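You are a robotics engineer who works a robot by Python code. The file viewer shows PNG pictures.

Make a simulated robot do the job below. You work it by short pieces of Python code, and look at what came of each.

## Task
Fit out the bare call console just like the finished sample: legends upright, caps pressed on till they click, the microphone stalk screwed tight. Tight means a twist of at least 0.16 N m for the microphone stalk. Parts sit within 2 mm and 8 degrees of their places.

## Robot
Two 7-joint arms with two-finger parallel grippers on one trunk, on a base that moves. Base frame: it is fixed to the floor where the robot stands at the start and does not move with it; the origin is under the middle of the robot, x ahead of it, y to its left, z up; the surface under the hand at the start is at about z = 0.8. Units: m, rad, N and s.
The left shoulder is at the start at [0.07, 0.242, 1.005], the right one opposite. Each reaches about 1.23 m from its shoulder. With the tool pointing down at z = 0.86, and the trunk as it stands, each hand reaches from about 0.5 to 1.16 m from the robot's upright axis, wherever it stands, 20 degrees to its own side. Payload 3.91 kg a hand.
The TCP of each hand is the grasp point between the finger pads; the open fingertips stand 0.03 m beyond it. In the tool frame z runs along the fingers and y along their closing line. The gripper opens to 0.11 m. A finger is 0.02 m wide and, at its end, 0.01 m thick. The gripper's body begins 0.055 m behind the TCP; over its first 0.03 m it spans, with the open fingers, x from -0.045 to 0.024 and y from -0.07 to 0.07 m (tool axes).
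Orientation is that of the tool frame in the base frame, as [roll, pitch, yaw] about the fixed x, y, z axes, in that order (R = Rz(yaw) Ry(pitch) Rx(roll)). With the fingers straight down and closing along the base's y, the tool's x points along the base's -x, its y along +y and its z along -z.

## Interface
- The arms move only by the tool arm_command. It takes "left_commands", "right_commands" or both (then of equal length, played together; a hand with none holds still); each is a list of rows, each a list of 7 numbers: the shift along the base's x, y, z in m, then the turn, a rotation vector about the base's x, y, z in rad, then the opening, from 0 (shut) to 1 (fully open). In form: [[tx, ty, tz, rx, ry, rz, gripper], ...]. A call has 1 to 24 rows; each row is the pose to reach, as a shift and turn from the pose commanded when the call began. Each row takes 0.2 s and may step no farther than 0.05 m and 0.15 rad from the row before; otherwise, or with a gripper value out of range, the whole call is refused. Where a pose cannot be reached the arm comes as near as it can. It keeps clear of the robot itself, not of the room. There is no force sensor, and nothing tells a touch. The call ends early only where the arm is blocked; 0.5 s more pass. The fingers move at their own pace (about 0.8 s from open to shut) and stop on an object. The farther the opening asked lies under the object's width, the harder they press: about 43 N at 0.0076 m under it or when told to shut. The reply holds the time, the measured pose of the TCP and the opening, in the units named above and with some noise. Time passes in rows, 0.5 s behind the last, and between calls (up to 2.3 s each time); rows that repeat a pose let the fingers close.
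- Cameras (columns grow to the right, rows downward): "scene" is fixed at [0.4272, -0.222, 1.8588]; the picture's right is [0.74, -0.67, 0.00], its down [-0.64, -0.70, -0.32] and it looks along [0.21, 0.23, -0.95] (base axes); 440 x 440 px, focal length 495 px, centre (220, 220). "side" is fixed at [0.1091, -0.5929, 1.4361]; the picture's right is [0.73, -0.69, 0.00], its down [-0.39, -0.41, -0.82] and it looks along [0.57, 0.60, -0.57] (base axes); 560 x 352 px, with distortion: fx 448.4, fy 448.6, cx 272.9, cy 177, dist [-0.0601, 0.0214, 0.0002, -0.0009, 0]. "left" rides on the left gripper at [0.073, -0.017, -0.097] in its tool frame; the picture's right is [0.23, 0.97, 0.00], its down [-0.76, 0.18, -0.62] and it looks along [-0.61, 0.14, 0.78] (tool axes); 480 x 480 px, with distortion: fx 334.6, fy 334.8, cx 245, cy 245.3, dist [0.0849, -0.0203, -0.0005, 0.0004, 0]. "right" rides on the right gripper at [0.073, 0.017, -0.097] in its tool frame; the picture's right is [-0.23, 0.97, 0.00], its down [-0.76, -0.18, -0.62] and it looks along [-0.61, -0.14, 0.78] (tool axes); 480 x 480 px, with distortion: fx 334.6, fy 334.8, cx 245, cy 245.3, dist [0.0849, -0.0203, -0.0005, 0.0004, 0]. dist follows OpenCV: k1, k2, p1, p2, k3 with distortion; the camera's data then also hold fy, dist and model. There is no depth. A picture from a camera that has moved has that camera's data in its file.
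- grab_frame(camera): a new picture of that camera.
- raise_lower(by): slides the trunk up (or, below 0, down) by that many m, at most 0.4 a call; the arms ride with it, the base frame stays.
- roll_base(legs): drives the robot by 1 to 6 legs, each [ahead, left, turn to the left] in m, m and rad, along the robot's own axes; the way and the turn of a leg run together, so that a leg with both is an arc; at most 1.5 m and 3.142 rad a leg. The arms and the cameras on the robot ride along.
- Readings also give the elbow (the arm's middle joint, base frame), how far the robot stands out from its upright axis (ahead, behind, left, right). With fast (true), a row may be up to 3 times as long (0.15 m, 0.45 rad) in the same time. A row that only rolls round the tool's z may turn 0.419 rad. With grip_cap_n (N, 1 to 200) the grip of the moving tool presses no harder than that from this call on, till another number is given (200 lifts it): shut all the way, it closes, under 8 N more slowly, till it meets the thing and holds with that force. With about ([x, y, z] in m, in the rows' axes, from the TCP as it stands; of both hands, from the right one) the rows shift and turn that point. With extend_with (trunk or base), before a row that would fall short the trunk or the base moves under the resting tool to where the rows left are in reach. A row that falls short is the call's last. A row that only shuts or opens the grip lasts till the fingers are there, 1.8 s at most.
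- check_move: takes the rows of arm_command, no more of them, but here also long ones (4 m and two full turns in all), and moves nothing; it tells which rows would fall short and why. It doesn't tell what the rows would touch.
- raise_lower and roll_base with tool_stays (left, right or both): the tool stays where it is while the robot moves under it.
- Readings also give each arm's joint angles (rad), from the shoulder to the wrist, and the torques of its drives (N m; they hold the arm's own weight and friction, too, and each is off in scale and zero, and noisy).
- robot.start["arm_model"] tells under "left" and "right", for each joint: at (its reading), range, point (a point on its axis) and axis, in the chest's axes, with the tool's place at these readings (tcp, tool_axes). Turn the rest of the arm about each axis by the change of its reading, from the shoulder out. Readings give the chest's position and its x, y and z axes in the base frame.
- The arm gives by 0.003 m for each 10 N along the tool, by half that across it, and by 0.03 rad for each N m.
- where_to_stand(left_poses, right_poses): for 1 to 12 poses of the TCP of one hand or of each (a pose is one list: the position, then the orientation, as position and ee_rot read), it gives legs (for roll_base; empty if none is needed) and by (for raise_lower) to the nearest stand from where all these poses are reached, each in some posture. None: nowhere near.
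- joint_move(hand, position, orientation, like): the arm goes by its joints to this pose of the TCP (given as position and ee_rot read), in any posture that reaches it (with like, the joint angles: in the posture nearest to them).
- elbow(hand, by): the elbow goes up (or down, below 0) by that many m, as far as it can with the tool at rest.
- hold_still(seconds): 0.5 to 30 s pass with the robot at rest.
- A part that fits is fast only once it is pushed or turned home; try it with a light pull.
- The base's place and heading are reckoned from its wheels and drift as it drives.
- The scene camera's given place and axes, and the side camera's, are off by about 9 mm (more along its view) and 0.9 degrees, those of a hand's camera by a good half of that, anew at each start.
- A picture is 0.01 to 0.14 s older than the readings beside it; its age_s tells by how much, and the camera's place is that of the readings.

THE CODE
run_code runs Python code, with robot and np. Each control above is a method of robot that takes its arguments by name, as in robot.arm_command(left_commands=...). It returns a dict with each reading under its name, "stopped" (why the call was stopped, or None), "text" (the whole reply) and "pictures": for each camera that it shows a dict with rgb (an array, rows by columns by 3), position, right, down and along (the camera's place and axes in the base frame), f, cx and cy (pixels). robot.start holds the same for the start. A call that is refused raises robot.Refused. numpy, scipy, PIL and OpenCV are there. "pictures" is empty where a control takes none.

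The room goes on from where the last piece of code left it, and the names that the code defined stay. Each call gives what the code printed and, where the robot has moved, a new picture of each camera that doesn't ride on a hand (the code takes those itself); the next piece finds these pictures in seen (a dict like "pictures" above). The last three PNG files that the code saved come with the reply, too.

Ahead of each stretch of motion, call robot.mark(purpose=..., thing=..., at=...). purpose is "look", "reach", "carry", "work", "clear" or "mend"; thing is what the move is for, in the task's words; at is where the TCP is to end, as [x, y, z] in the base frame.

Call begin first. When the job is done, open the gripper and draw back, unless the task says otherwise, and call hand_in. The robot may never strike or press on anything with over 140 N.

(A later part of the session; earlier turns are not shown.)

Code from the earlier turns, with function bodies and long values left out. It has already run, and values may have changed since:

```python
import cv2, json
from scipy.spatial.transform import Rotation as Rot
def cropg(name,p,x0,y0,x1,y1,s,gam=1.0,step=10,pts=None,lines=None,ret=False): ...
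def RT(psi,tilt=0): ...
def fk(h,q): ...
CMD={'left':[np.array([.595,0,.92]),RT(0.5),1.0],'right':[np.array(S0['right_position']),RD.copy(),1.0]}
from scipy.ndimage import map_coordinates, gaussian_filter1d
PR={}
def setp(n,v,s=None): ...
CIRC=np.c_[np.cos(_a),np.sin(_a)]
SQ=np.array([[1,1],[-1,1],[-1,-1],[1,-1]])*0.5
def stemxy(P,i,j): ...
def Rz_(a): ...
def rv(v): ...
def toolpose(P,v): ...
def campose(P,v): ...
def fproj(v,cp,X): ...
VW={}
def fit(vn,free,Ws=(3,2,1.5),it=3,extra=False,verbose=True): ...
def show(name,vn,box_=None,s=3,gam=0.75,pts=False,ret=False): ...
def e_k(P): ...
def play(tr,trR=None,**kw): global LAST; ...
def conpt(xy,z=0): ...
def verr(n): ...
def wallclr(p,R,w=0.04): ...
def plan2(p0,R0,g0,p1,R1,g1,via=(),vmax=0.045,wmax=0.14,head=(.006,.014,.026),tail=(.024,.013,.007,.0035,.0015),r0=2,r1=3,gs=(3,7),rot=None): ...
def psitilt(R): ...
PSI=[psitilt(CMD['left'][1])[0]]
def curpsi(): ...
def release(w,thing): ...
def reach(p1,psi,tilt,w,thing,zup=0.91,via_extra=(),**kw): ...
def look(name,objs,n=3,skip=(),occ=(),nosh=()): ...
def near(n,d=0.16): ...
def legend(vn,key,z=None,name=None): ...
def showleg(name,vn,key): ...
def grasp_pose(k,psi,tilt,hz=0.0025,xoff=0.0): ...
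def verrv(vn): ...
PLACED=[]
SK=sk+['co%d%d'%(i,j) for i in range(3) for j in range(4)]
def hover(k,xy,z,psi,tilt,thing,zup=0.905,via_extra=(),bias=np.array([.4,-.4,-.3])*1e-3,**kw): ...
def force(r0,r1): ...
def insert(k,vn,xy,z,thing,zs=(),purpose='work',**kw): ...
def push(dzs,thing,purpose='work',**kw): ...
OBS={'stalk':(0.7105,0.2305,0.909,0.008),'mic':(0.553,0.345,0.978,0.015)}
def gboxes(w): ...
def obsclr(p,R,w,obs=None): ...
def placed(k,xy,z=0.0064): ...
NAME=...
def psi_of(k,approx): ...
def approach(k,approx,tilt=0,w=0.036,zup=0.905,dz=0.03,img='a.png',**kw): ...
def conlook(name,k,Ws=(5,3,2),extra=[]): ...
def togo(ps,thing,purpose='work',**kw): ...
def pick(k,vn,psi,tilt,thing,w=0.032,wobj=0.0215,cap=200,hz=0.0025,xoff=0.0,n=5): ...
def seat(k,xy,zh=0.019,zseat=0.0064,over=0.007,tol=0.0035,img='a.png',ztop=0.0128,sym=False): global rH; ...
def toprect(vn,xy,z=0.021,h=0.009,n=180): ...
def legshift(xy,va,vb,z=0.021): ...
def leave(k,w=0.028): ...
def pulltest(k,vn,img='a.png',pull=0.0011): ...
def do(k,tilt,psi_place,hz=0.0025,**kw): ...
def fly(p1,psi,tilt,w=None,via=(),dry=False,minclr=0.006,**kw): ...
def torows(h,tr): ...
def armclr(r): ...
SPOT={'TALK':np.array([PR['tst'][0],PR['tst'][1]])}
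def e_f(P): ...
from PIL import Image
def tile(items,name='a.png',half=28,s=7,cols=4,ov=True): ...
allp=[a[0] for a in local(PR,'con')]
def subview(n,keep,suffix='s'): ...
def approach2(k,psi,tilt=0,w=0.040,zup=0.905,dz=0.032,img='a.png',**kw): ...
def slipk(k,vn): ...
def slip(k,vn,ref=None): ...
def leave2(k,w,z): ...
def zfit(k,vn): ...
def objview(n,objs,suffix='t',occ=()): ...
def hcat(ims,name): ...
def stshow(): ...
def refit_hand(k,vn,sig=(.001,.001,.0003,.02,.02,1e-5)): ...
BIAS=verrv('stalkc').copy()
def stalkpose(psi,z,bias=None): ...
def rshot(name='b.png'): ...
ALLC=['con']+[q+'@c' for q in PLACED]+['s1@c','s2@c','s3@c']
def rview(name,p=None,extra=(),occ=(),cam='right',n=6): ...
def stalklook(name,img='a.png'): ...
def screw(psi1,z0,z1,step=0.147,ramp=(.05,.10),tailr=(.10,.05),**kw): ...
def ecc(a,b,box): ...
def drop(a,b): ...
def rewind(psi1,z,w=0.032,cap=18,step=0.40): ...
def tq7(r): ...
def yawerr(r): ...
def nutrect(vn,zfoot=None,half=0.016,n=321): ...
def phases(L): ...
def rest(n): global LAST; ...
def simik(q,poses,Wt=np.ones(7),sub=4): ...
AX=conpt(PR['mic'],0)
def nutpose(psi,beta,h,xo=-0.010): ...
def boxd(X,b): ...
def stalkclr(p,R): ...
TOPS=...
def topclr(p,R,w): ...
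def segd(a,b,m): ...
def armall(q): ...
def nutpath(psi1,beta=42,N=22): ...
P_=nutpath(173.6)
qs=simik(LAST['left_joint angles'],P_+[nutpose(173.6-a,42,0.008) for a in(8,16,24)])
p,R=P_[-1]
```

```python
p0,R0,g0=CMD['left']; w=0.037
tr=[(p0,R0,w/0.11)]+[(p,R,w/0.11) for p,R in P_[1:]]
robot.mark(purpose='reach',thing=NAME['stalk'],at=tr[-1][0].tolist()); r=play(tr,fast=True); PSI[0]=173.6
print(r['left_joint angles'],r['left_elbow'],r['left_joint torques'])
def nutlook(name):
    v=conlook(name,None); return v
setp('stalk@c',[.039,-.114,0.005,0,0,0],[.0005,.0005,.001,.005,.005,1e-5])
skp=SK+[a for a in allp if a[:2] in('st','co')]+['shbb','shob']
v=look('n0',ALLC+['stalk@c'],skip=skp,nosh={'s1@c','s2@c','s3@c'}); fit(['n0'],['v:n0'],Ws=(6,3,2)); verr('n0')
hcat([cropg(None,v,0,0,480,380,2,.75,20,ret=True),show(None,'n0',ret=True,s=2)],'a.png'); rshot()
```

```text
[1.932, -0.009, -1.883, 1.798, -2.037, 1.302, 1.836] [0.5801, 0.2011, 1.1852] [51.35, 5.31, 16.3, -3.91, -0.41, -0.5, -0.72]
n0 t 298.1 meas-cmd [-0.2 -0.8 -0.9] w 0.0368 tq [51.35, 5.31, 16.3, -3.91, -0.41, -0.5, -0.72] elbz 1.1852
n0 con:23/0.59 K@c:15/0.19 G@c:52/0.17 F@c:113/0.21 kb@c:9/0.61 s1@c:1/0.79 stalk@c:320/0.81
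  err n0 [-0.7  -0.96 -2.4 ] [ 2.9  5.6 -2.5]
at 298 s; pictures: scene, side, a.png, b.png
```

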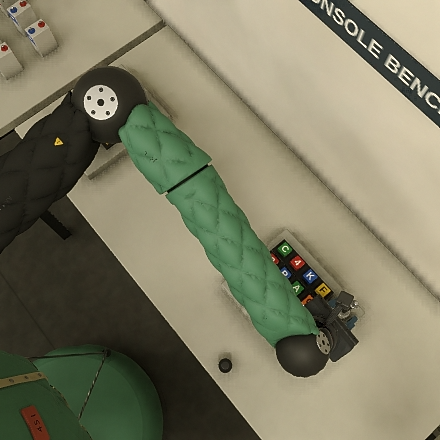

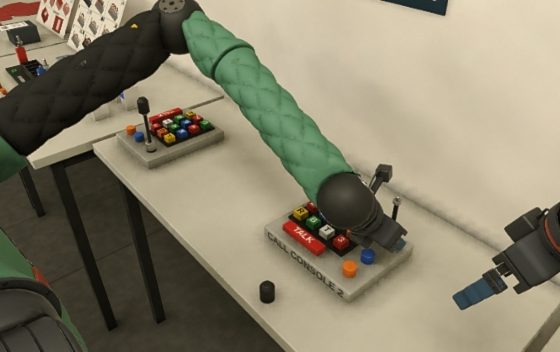

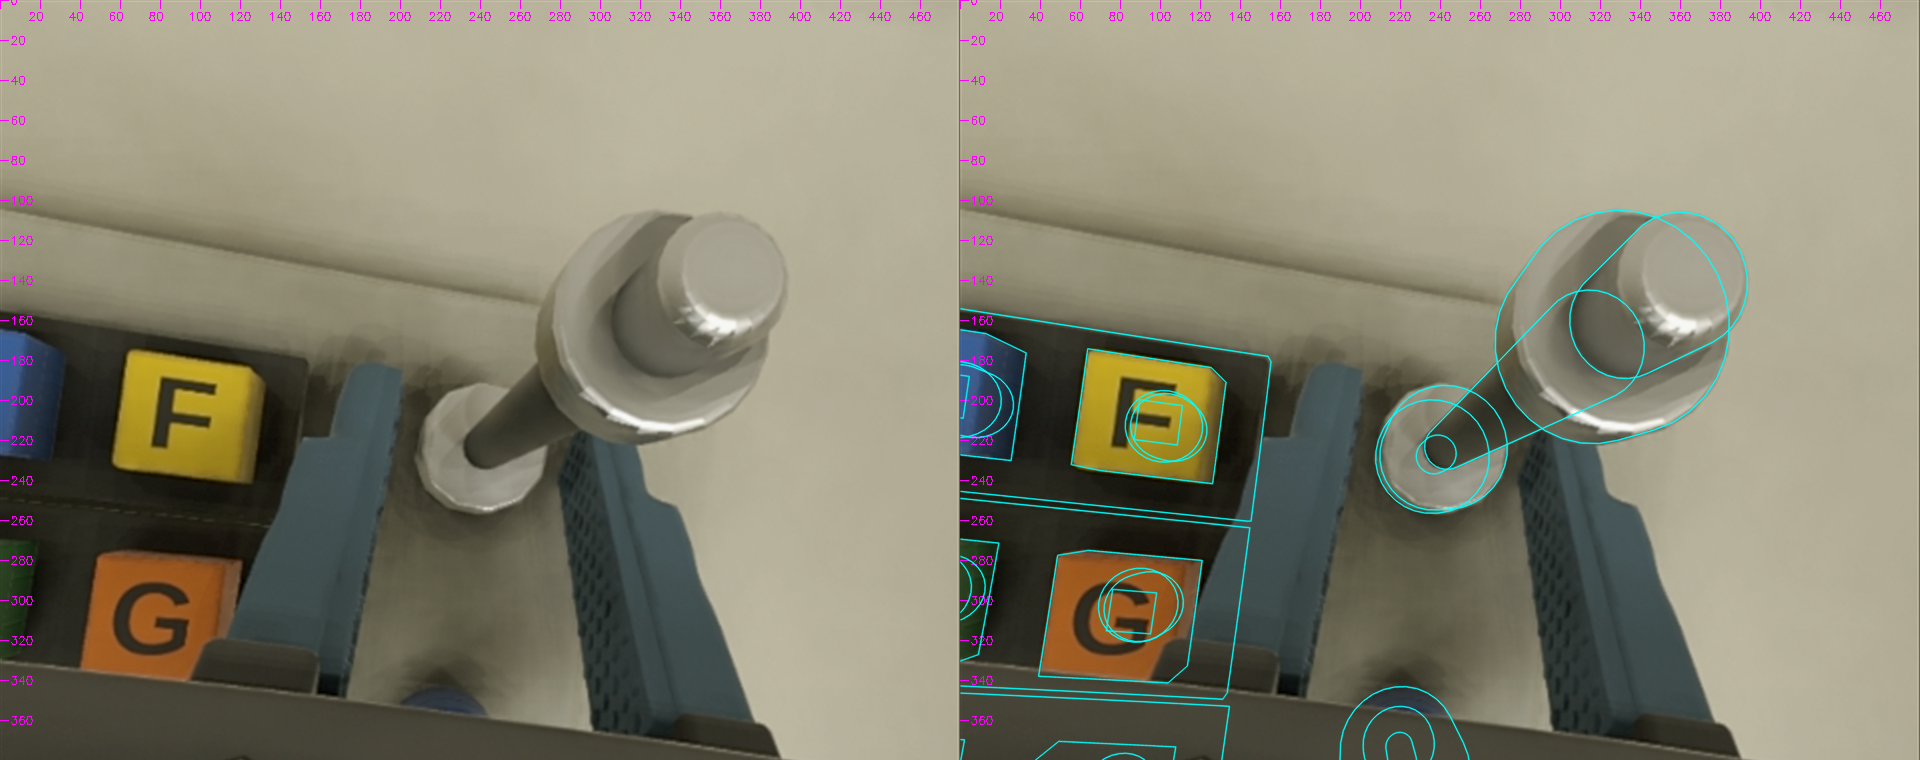

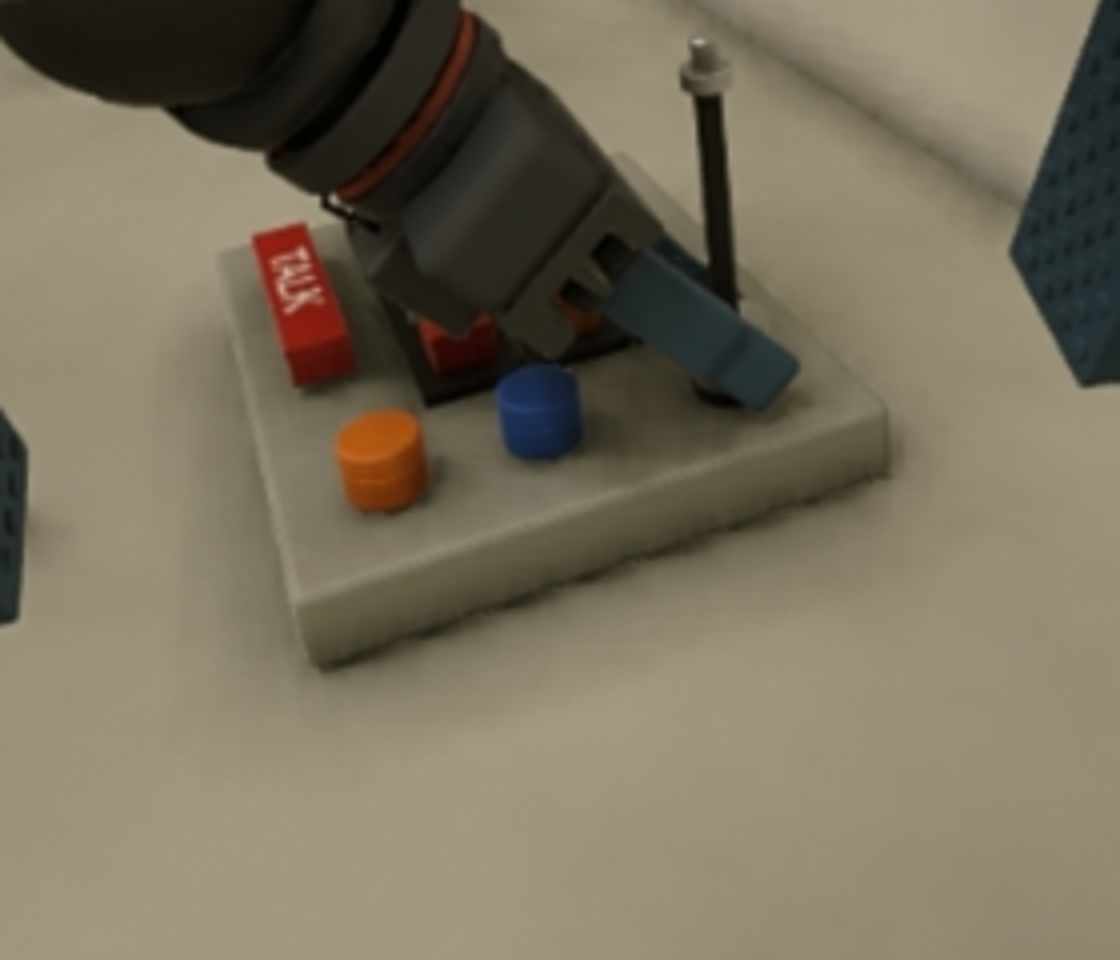

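```python
src=open('fitlib.py').read().replace("('peg','c',cyl([(rp,z1),(rp,z2)]))","('peg','c',cyl([(rp,z1),(rp,z2-.0008),(rp-.0008,z2)]))"); open('fitlib.py','w').write(src); exec(src)
setp('stalkd',PR['stalkd'],[.0003,.0005,.0002,.0004,.001,.001,.0004,.001])
VW['n0']['skip']|={'micb','micp'}
SD=fit(['n0','stalka','Ka_t','Fa_t','st13l','st9l'],['v:n0','v:stalka','stalk','stalkd','v:Ka_t','v:Fa_t','v:st13l','v:st9l'],Ws=(3,2,1.5)); print((PR['stalkd']*1e3).round(2)); verr('n0')
def polyphase(vn,z,r0,r1,nf,half,img=None):
    v=VW[vn]; cp=campose(PR,v); c=conpt(PR['mic'],z); n=401
    a=np.linspace(-half,half,n); X,Y=np.meshgrid(a,a); P=c+np.c_[-Y.ravel(),-X.ravel(),np.zeros(n*n)]@Rz_(PR['con'][2]).T
    q=fproj(v,cp,P).astype(np.float32); im=cv2.remap(v['f32'],q[:,0].reshape(n,n),q[:,1].reshape(n,n),cv2.INTER_CUBIC)
    g=im.mean(2); th=np.arange(360)*np.pi/180; rr=np.linspace(r0,r1,80)
    pol=map_coordinates(g,[(half-rr[None]*np.cos(th)[:,None])/(2*half)*(n-1),(half-rr[None]*np.sin(th)[:,None])/(2*half)*(n-1)],order=1)
    return im,pol
def phasepic(L,name='b.png'):
    ims=[];pols=[]
    for vn in L:
        im,pol=polyphase(vn,0.0257,.010,.014,12,.016); ims.append(np.clip((im-40)*1.4,0,255).astype(np.uint8)); pols.append(pol)
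    pp_=np.vstack([cv2.resize(np.clip((p.T-p.mean(1)[None])*3+128,0,255),None,fx=5,fy=2,interpolation=cv2.INTER_CUBIC) for p in pols]).clip(0,255).astype(np.uint8); pp_[:,::150]=0
    t=np.hstack(ims); t=np.pad(t,((0,0),(0,max(0,1800-t.shape[1])),(0,0)))[:,:1800]; Image.fromarray(np.vstack([t,np.dstack([pp_]*3)])).save(name)
phasepic(['n0']); show('a.png','n0',(160,80,420,300),s=5)
p,R=toolpose(PR,VW['n0']); print('nut in tool',((conpt(PR['mic'],0.008)-p)@R*1e3).round(2),'tip corner height',((p+R@[-.01,0,.0315]-AX)*1e3).round(2))
```

```text
n0 K@c:14/0.28 G@c:52/0.15 F@c:110/0.35 A@c:1/0.02 kb@c:9/0.20 s1@c:1/0.21 stalk@c:319/0.46
stalka stalk:184/0.24
Ka_t stalk:157/0.41
Fa_t stalk:165/0.11
st13l con:23/0.24 C@c:11/0.59 K@c:36/0.27 T@c:44/0.25 G@c:86/0.12 3@c:55/0.26 F@c:74/0.23 A@c:60/0.17 P@c:5/0.13 4@c:39/0.51 kb@c:50/0.16 s1@c:27/0.10 s2@c:24/0.08 s3@c:35/0.12 stalk@c:141/0.21
st9l con:22/0.16 K@c:12/0.12 G@c:43/0.82 F@c:93/0.33 ko@c:25/0.22 kb@c:75/0.17 s1@c:32/0.12 s3@c:38/0.15 stalk@c:163/0.23
[ 12.58  20.61   4.42   7.74  99.99 106.67   3.97 115.56]
  err n0 [-0.74 -1.11 -1.51] [-1.1  4.4 -1.8]
nut in tool [-8.07 -0.8  31.12] tip corner height [-1.27 -0.67  6.43]
at 298 s; pictures: b.png, a.png
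```

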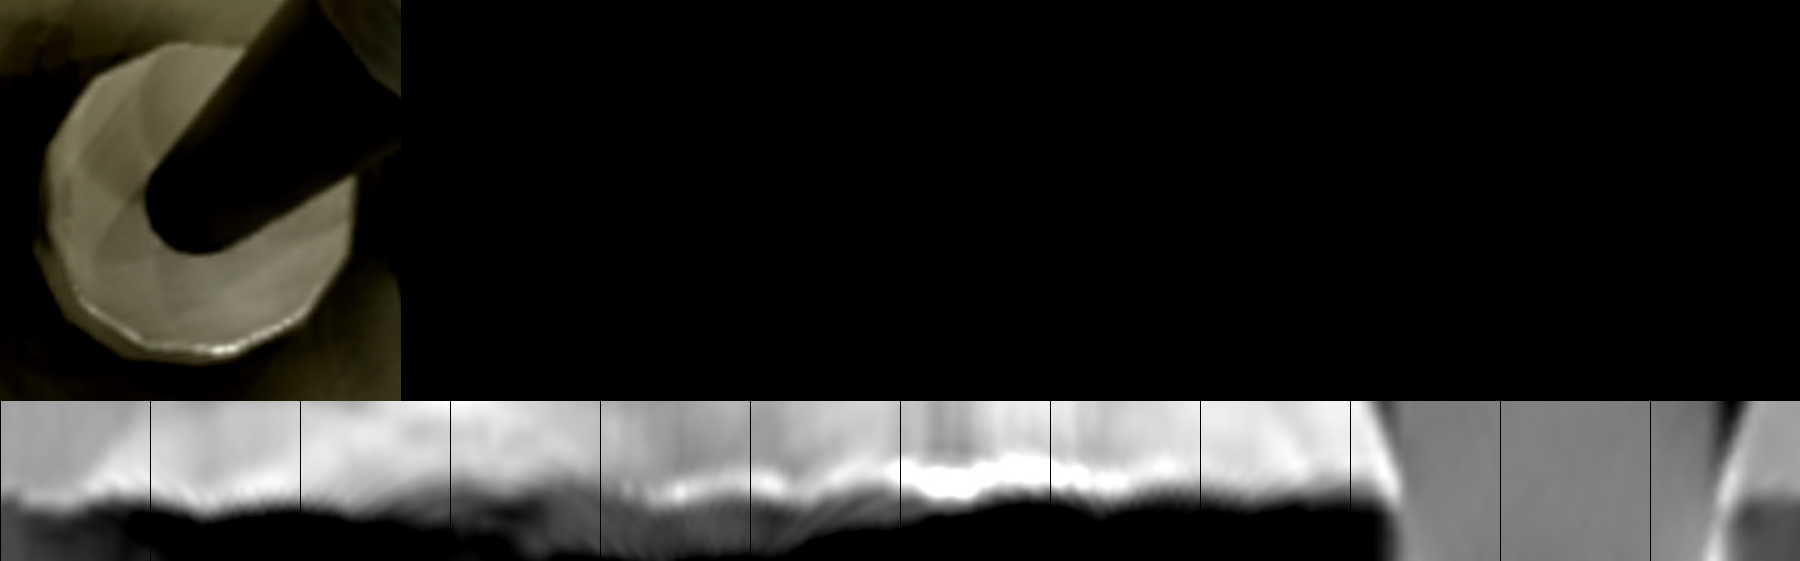

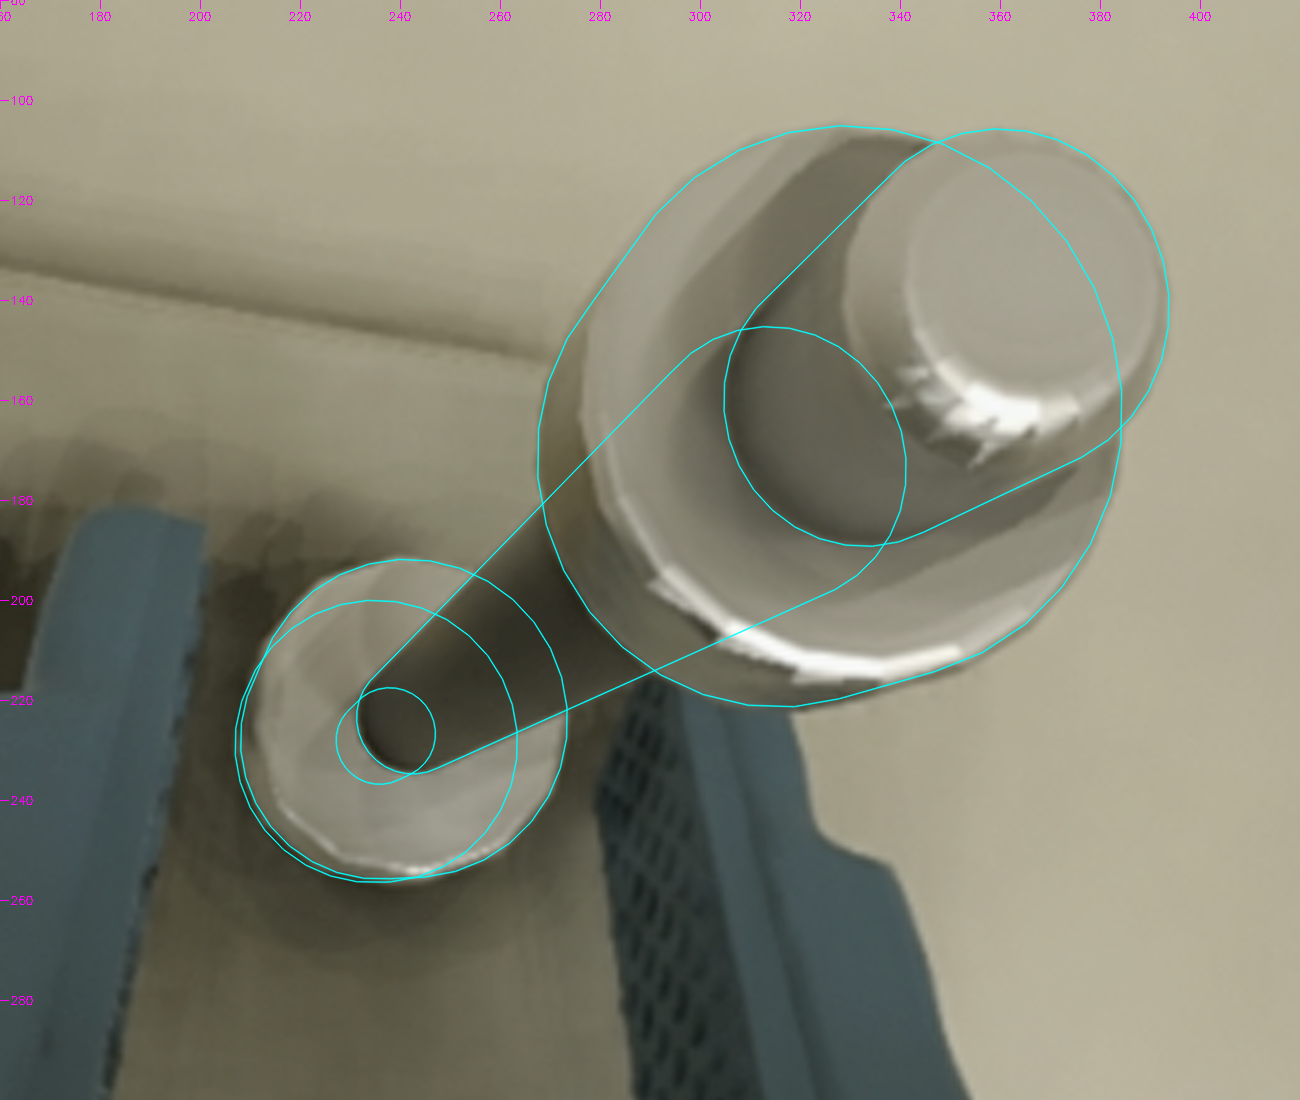

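```python
BIAS[:]=BIAS+np.array([-0.0011,-0.0007,-0.0012]); psiN=172.6
p,R=nutpose(psiN,42,0.008); robot.mark(purpose='reach',thing=NAME['stalk'],at=p.tolist())
r=play([(p,R,0.032/0.11),(p,R,0.0)]); PSI[0]=psiN; print(r['left_grip_width'],r['left_joint torques']); rN=r
def nlook(name):
    setp('stalk@c',[.039,-.114,0.005,0,0,0],[.0003,.0003,.0003,.005,.005,1e-5])
    v=look(name,ALLC+['stalk@c'],skip=skp+['micb'],nosh={'s1@c','s2@c','s3@c'},n=5); fit([name],['v:'+name],Ws=(8,5,3,2),verbose=False); fit([name],['v:'+name,'stalk@c'],Ws=(2,1.5)); verr(name); print('  stalk',(PR['stalk@c']*1e3).round(2))
    vr=rview(name+'r',n=6); vr['p0']=VW['rg2']['p0']; vr['R0']=VW['rg2']['R0']
nlook('n1')
def nutturn(steps):
    ps0=PSI[0]; tr=[nutpose(ps0-a,42,0.008)+(0.0,) for a in np.cumsum(steps)]
    robot.mark(purpose='work',thing=NAME['stalk'],at=tr[-1][0].tolist()); r=play(tr); PSI[0]=ps0-sum(steps); print(PSI,r['left_grip_width'],r['left_joint torques'],r['left_elbow']); return r
assert 0.022<r['left_grip_width']<0.0262
r=nutturn([1.5,2.5,2.5,2,1,.5]); nlook('n2'); phasepic(['n0','n1','n2'])
def conmove(a,b):
    a=VW[a]['rgb'].astype(float); b=VW[b]['rgb'].astype(float)
    print('  console px: corner',ecc(a,b,(172,172,192,204)).round(2),'orange knob',ecc(a,b,(288,165,320,200)).round(2),'TALK',ecc(a,b,(312,200,340,235)).round(2),'right finger',ecc(a,b,(100,200,155,260)).round(2))
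conmove('n1r','n2r'); show('a.png','n2',s=2)
```

```text
0.0244 [54.63, 5.0, 19.33, -6.48, -1.25, -0.38, -0.78]
n1 t 299.2 meas-cmd [ 0.6 -1.2 -0.5] w 0.0244 tq [54.63, 5.0, 19.33, -6.48, -1.25, -0.38, -0.78] elbz 1.186
n1 K@c:14/0.33 G@c:69/0.16 F@c:113/0.30 A@c:3/0.44 kb@c:7/0.38 s1@c:4/2.08 stalk@c:235/0.39
  err n1 [-0.49 -1.02 -1.6 ] [0.8 6.2 0.2]
  stalk [  39.11 -113.7     4.75    1.74   -0.41    0.  ]
[162.6] 0.0243 [54.83, 8.22, 17.95, -5.23, -0.91, 0.42, -0.86] [0.5815, 0.2303, 1.1832]
n2 t 300.6 meas-cmd [ 0.1 -1.4 -0.4] w 0.0243 tq [54.83, 8.22, 17.95, -5.23, -0.91, 0.42, -0.86] elbz 1.1832
n2 K@c:19/1.02 G@c:37/0.24 F@c:112/0.35 A@c:3/0.29 kb@c:3/0.15 s1@c:3/0.36 stalk@c:263/0.46
  err n2 [-0.92 -0.94 -1.45] [-0.8  7.2  5.2]
  stalk [ 3.9140e+01 -1.1378e+02  4.7500e+00  4.9000e-01 -1.0000e-01 -0.0000e+00]
  console px: corner [0.21 0.08] orange knob [0.25 0.16] TALK [0.15 0.1 ] right finger [0.   0.01]
at 301 s; pictures: scene, side, b.png, a.png
```

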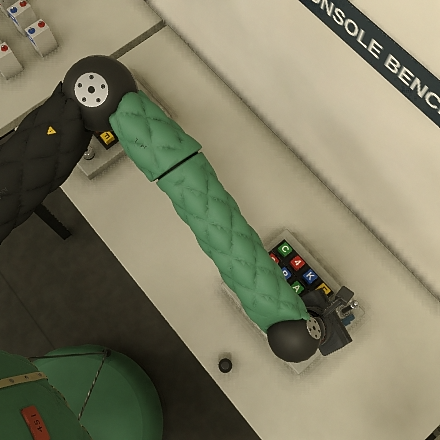

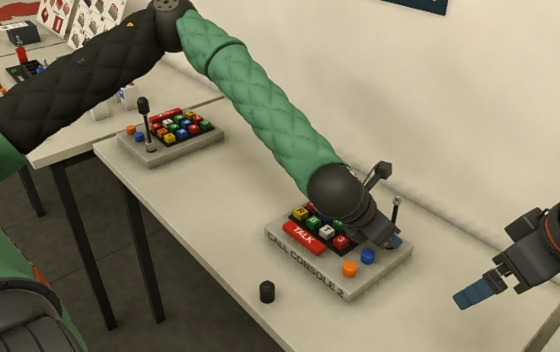

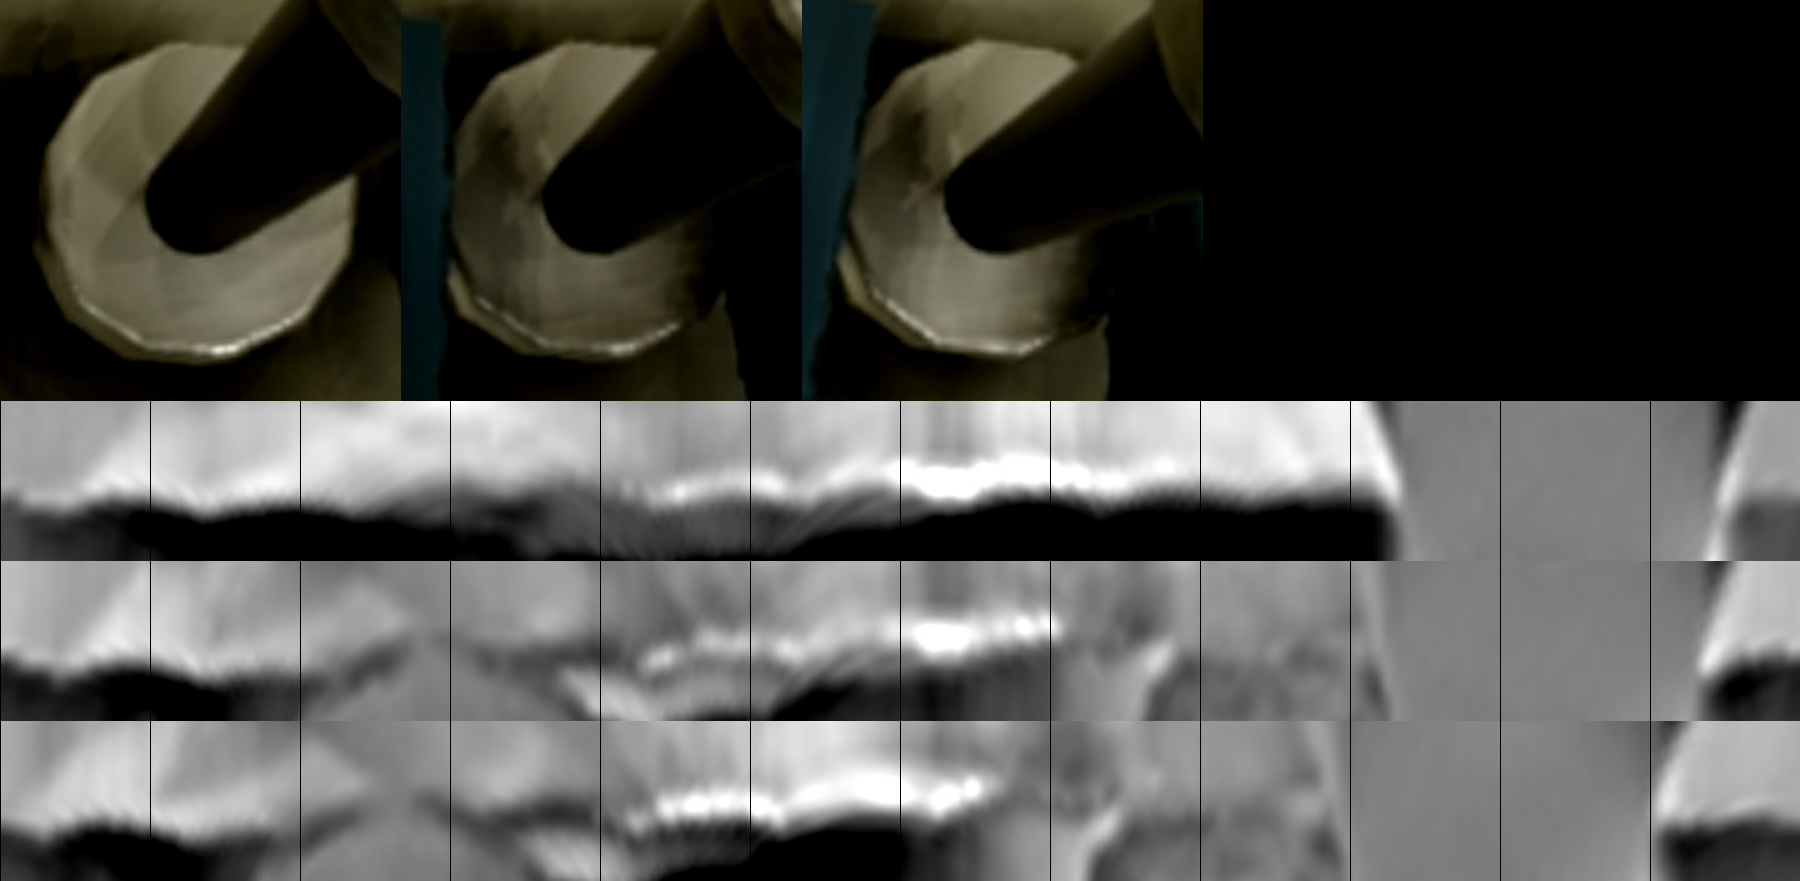

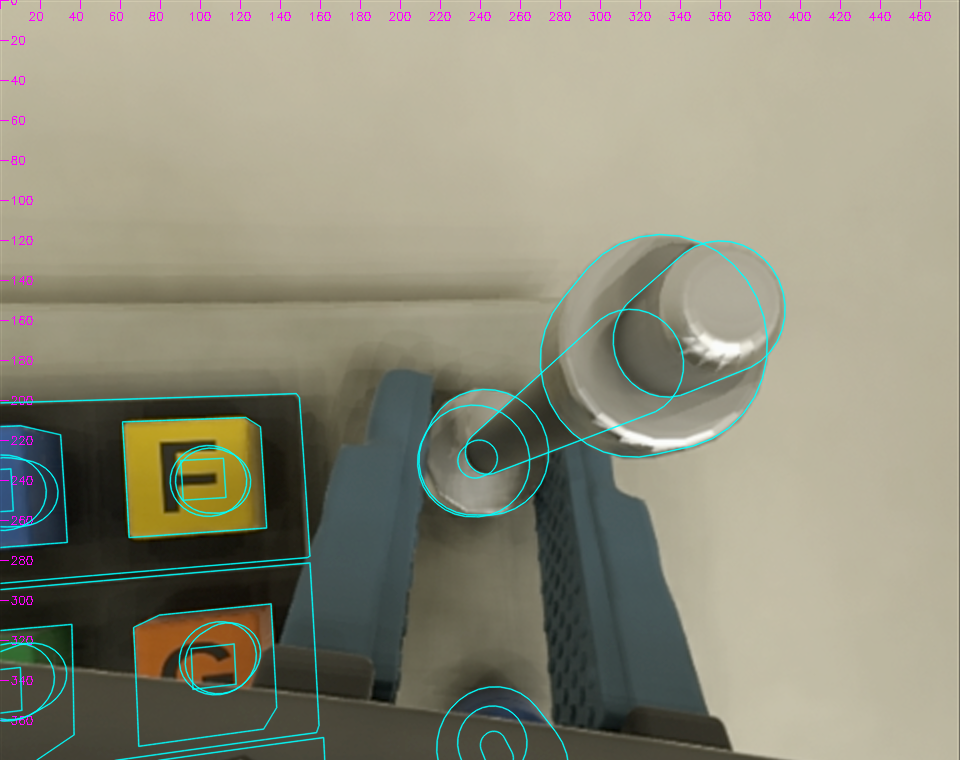

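```python
r=nutturn([2,3.5,3.5,3]); o3=rest(3); nlook('n3'); phasepic(['n1','n2','n3']); conmove('n1r','n3r'); show('a.png','n3',s=2)
def wrench(r0,r1,c):
    q=np.array(r1['left_joint angles']); p,R,pts,ax=fk('left',q); J=np.c_[np.cross(ax,c-pts),ax]
    return J,np.array(r1['left_joint torques'])-np.array(r0['left_joint torques'])
print(LAST['left_joint torques'])
```

```text
[150.6] 0.0247 [53.2, 3.4, 18.25, -3.77, -0.58, -0.62, -0.9] [0.5855, 0.2605, 1.1786]
[[302.2   302.7   303.2  ]
 [ -0.99   -1.     -1.01 ]
 [ 14.063  14.063  14.063]
 [  1.524   1.524   1.522]]
mean [302.7    -1.     14.063   1.523]
n3 t 303.2 meas-cmd [-0.6 -1.4  0.2] w 0.0246 tq [54.26, 4.87, 16.9, -3.95, -0.47, -0.06, -1.01] elbz 1.1776
n3 K@c:21/0.74 G@c:1/2.33 F@c:99/0.36 kb@c:2/1.16 s1@c:8/2.77 stalk@c:279/0.41
  err n3 [-0.63 -0.85 -1.64] [-1.8  4.2 12.4]
  stalk [ 3.9400e+01 -1.1369e+02  4.4500e+00 -1.4400e+00  3.0000e-02 -0.0000e+00]
  console px: corner [0.03 0.13] orange knob [0.16 0.14] TALK [0.06 0.08] right finger [0.   0.02]
[54.26, 4.87, 16.9, -3.95, -0.47, -0.06, -1.01]
at 303 s; pictures: scene, side, b.png, a.png
```

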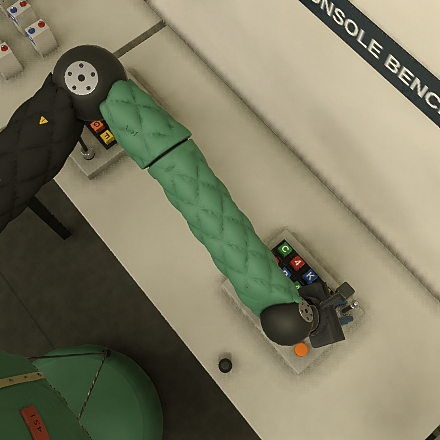

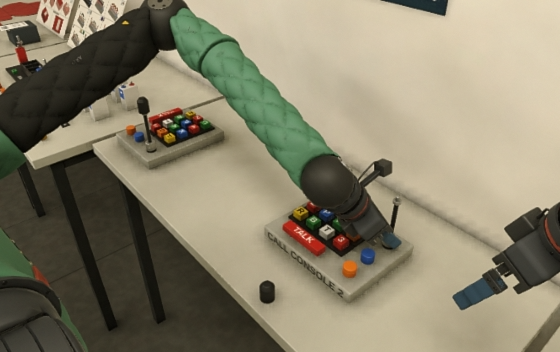

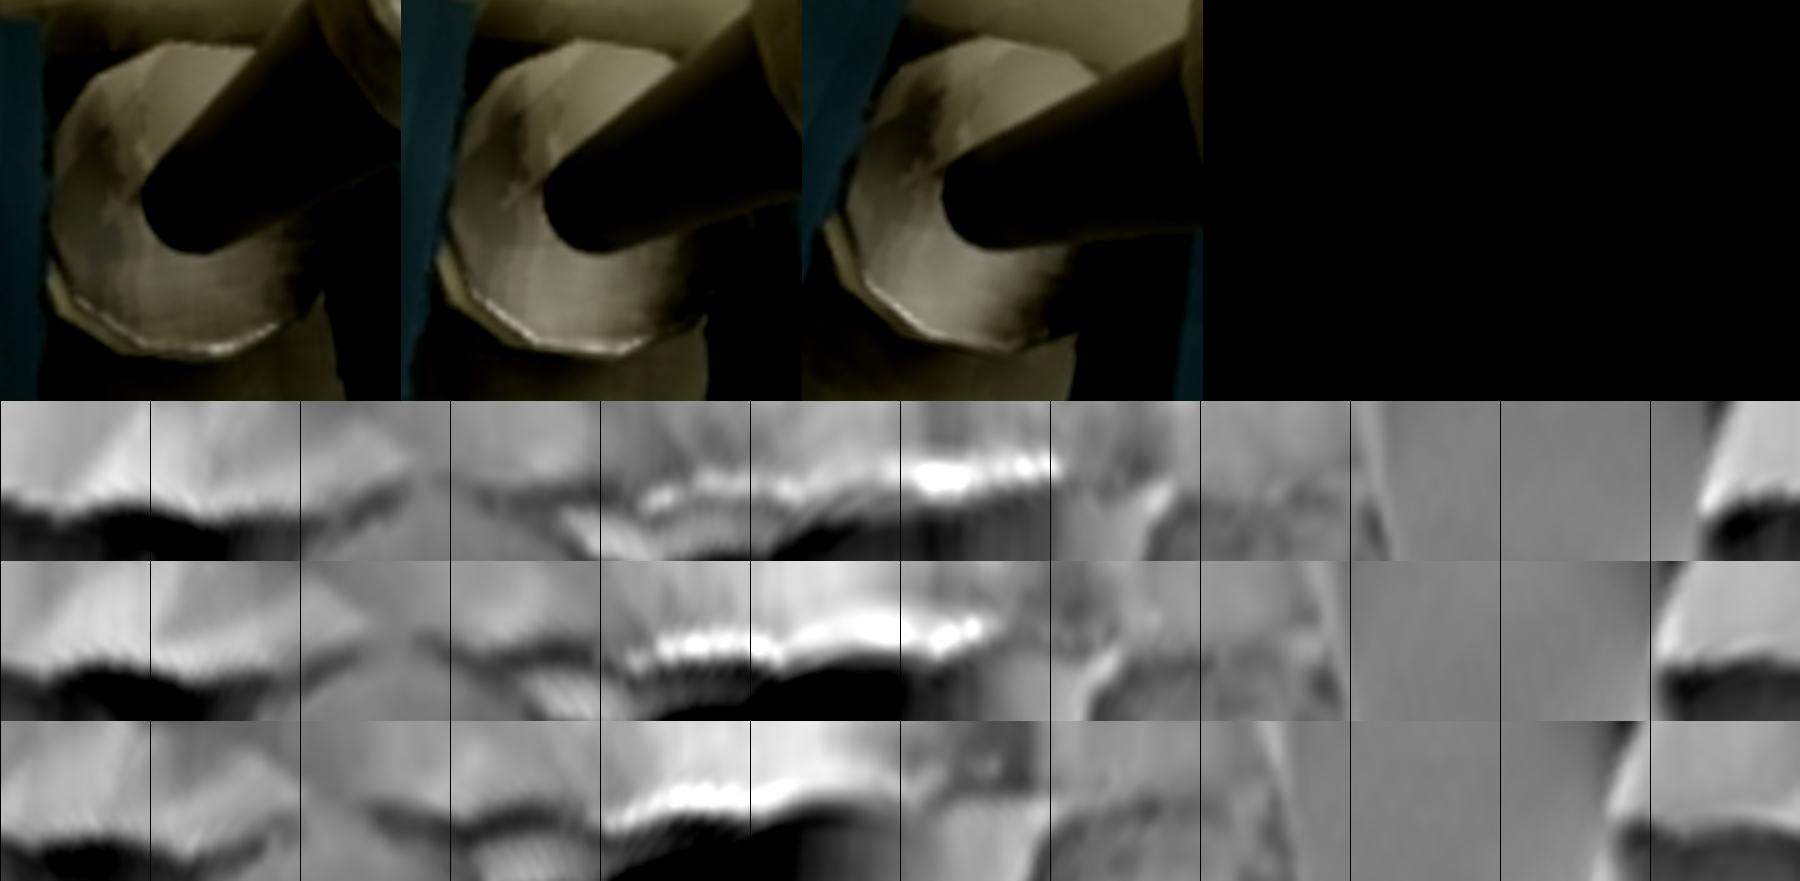

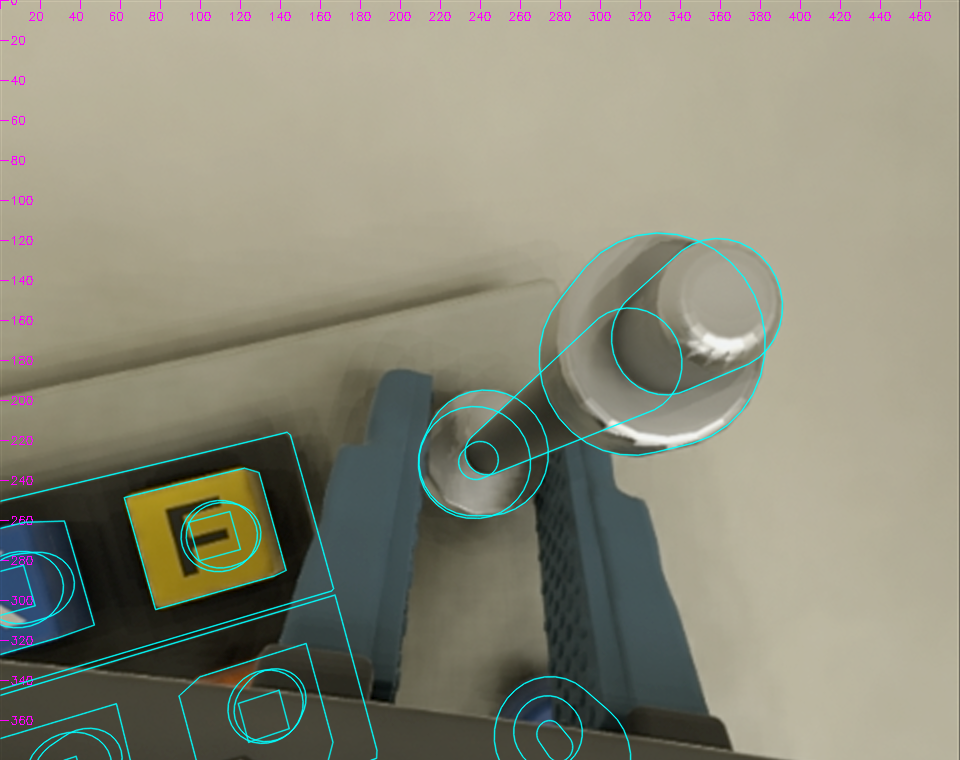

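```python
k='foam'; print(PR['foam'],PR['foamd']); psiF=PSI[0]
p0,R0,g0=CMD['left']; pT,R=grasp_pose(k,psiF,0,0.006); p1=pT+[0,0,0.036]
via=[p0-R0[:,2]*0.085,[p1[0]+0.01,p1[1],0.925]]
trd=fly(p1,psiF,0,0.044,via=via,dry=True,r0=4,gs=(5,9))
trd=[(p,R,max(g,0.036/0.11)) for p,R,g in trd]
print('stalk',min(stalkclr(p,R) for p,R,g in trd),'tops',[round(topclr(p,R,g*.11),3) for p,R,g in trd])
qs=simik(LAST['left_joint angles'],[(p0,R0)]+[(p,R) for p,R,g in trd]); print(np.array([armall(q) for q in qs]).min(0),qs[-1].round(2),fk('left',qs[-1])[2][3])
for p,R,g in trd: print((p+R[:,2]*0.0315).round(3),round(np.rad2deg(np.arccos(-R[2,2]))),end='; ')
```

```text
[ 0.46204009 -0.19964239] [0.01375241 0.03560847 0.00651386 0.0091899 ]
  rows 14 wall 0.1604 obst 0.4681
stalk 0.0271758321831196 tops [np.float64(0.012), np.float64(0.015), np.float64(0.019), np.float64(0.036), np.float64(0.043), np.float64(0.044), np.float64(0.058), np.float64(0.08), np.float64(0.108), np.float64(0.122), np.float64(0.119), np.float64(0.113), np.float64(0.11), np.float64(0.108)]
[0.13406778 0.08939939] [ 1.94  0.12 -1.73  2.09 -1.3   1.3   1.4 ] [0.57684001 0.27049947 1.19610119]
[ 0.709 -0.289  0.849] 42; [ 0.701 -0.284  0.859] 42; [ 0.685 -0.275  0.878] 42; [ 0.659 -0.264  0.897] 42; [ 0.627 -0.252  0.903] 39; [ 0.592 -0.24   0.902] 32; [ 0.557 -0.229  0.899] 25; [ 0.521 -0.217  0.895] 17; [ 0.486 -0.206  0.885] 10; [ 0.469 -0.201  0.866] 3; [ 0.464 -0.2    0.853] 0; [ 0.463 -0.2    0.846] 0; [ 0.462 -0.2    0.843] 0; [ 0.462 -0.2    0.841] 0;
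at 303 s; pictures: none, as the robot has not moved
```

```python
release(0.036,NAME['stalk']); robot.mark(purpose='reach',thing=NAME[k],at=p1.tolist()); r=play(trd)
placed('stalk',SPOT['stalk'],0.005); PLACED.remove('stalk'); OBS['stalk']=(AX[0],AX[1],0.95,0.008)
old=PR[k].copy(); setp(k,old,[.005,.005]); v=look('foama',[k]); fit(['foama'],['v:foama',k],Ws=(7,4,2)); verr('foama'); print((PR[k]-old)*1e3,armclr(LAST))
hcat([cropg(None,v,160,110,340,290,5,.55,20,ret=True),show(None,'foama',(160,110,340,290),s=5,ret=True,pts=True)],'a.png'); rshot()
print([n for n,v in VW.items() if 'foam' in v['objs']])
```

```text
foama t 307.6 meas-cmd [-1.1 -0.1  0.8] w 0.0435 tq [47.52, 2.55, 15.78, -2.95, 0.15, -0.77, -0.63] elbz 1.1973
foama foam:102/0.20
  err foama [-1.11 -0.11 -0.52] [-3.2 -0.9  3.9]
[ 0.95441991 -1.15147217] 0.142
['sc0', 'sd0', 'Ra', 'Rb', 'foama']
at 308 s; pictures: scene, side, a.png, b.png
```

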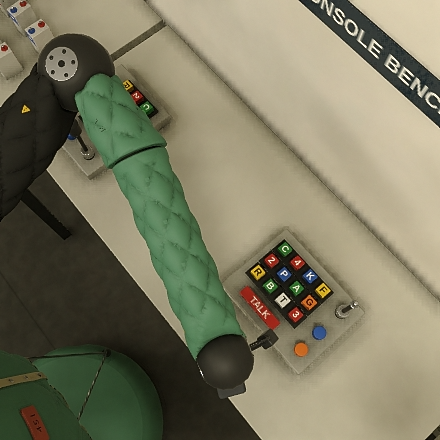

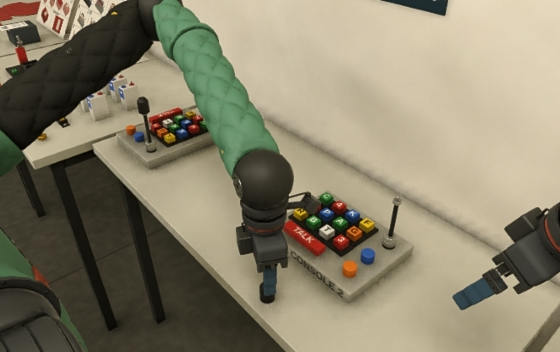

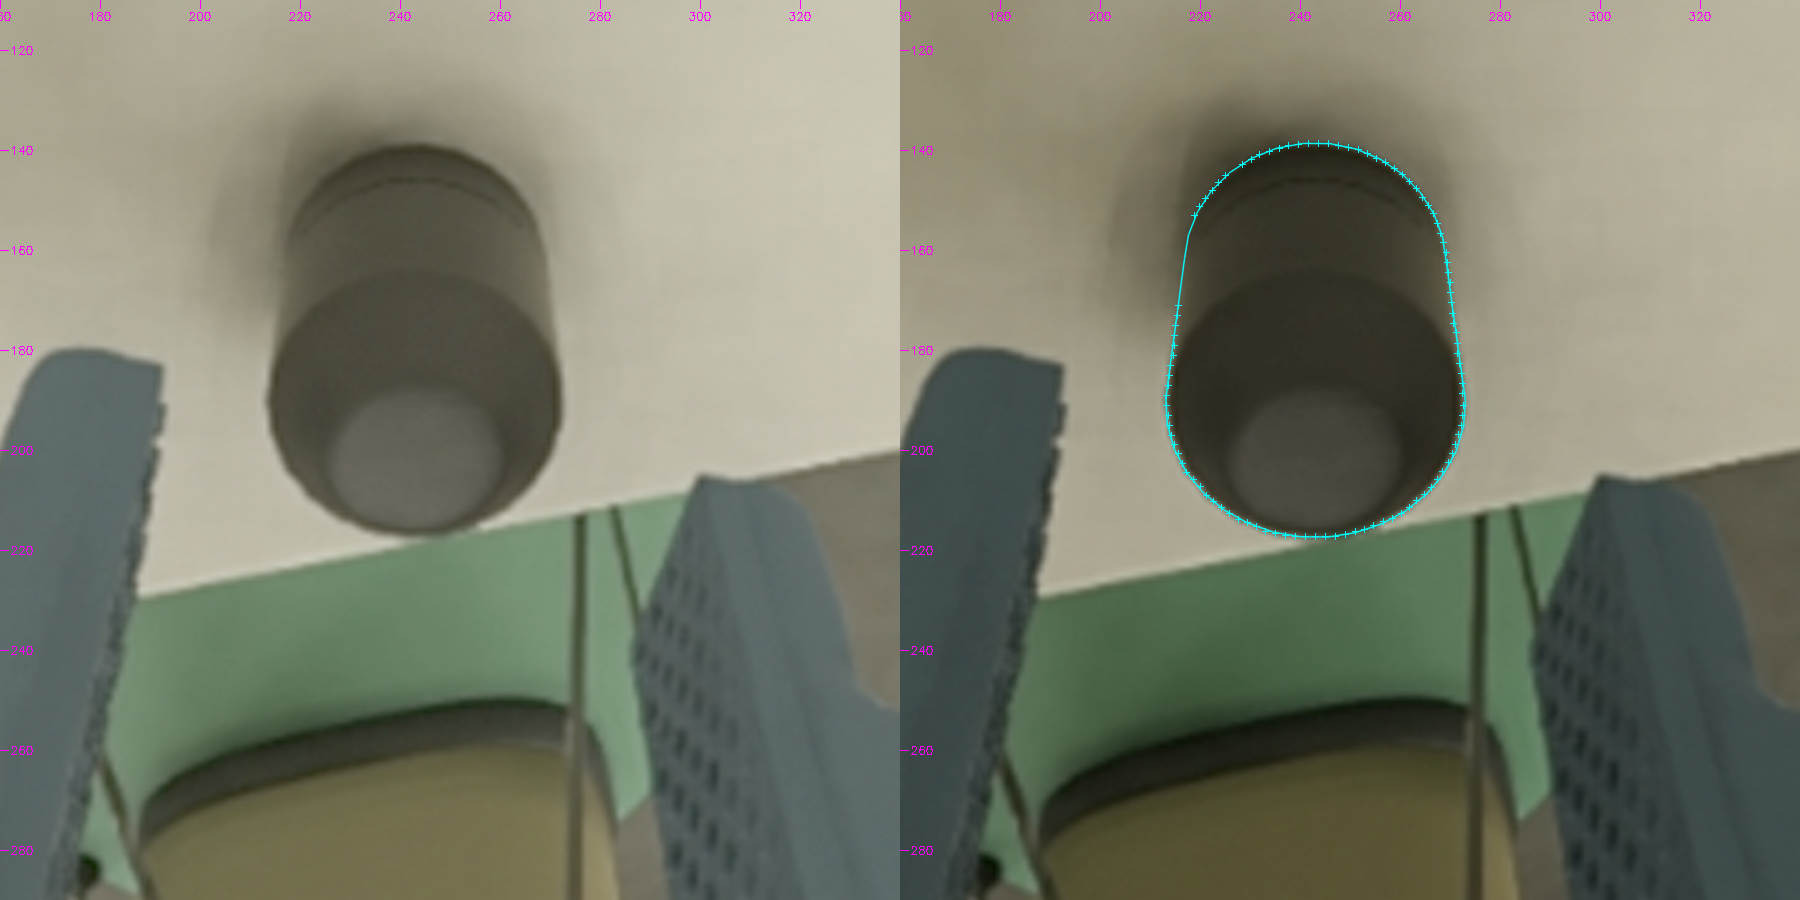

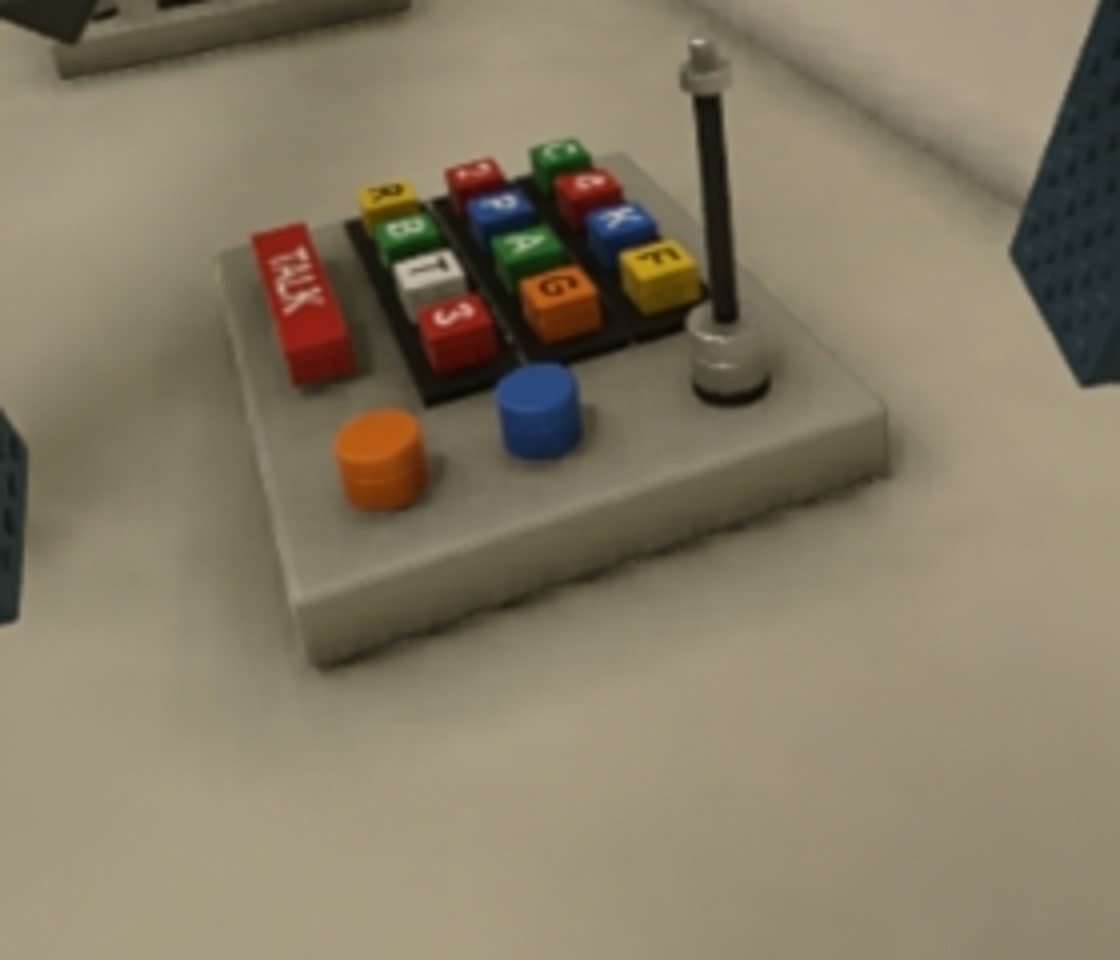

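```python
setp('foamd',[.0139,.0375,.0085,.0076],[.0003,.001,.001,.0003]); setp(k,PR[k],[.003,.003])
fs=[objview(n,['foam'],'f') for n in['sd0','sc0']]
fit(['foama']+fs,['v:foama',k,'foamd'],Ws=(2,1.5)); print(PR['foamd']*1e3); verr('foama')
pick(k,'foama',psiF,0,NAME[k],w=0.038,wobj=0.028,hz=0.005)
ZP=0.005+PR['stalkd'][7]; ZC=0.005+PR['stalkd'][5]; print(ZP,ZC); xy=SPOT['stalk']; SPOT['foam']=xy
OBS.pop('stalk')
R=RT(psiF); pT=conpt(xy,ZP+0.007)-R@PR[k+'@h'][:3]-np.array([.4,-.4,-.3])*1e-3; p0=CMD['left'][0]
via=[[p0[0],p0[1],0.90],[pT[0]-0.06,pT[1]+0.02,pT[2]+0.02],[pT[0],pT[1],pT[2]+0.016]]
trd=fly(pT,psiF,0,via=via,dry=True)
for p,R_,g in trd: print(((p+R_@PR[k+'@h'][:3]-AX)*1e3).round(0),end=' ')
qs=simik(LAST['left_joint angles'],[CMD['left'][:2]]+[(p,R) for p,R,g in trd]); print(np.array([armall(q) for q in qs]).min(0))
```

```text
foama foam:102/0.16
sd0_f foam:33/0.12
sc0_f foam:23/0.11
[13.85215398 37.73960622  8.19307987  7.59302301]
  err foama [-1.51  0.74  0.92] [-3.2 -1.   3.9]
foamb t 309.4 meas-cmd [-0.7  0.5 -0.9] w 0.0259 tq [47.61, 2.61, 16.3, -2.56, 0.18, -0.68, -0.55] elbz 1.1725
foama foam:102/0.18
foamb foam@g:51/0.35
  err foamb [-0.7   0.46 -1.46] [-0.6  4.1  2.9]
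foam@h [ 0.17  0.17 35.77] [[0.873, -0.488, -0.003], [-0.488, -0.873, 0.003], [-0.004, -0.001, -1.0]]
0.12056204060755311 0.11166870744603284
  rows 14 wall 0.0752 obst 0.4723
[-243.   88.  -23.] [-242.   88.   -9.] [-239.   87.   17.] [-214.   78.   50.] [-181.   65.   73.] [-146.   52.   95.] [-112.   39.  116.] [-76.  26. 135.] [-37.  13. 146.] [-14.   5. 144.] [ -3.   1. 139.] [ -1.   0. 133.] [ -0.   0. 129.] [ -0.   0. 128.] [0.12904711 0.15858059]
at 309 s; pictures: scene, side
```

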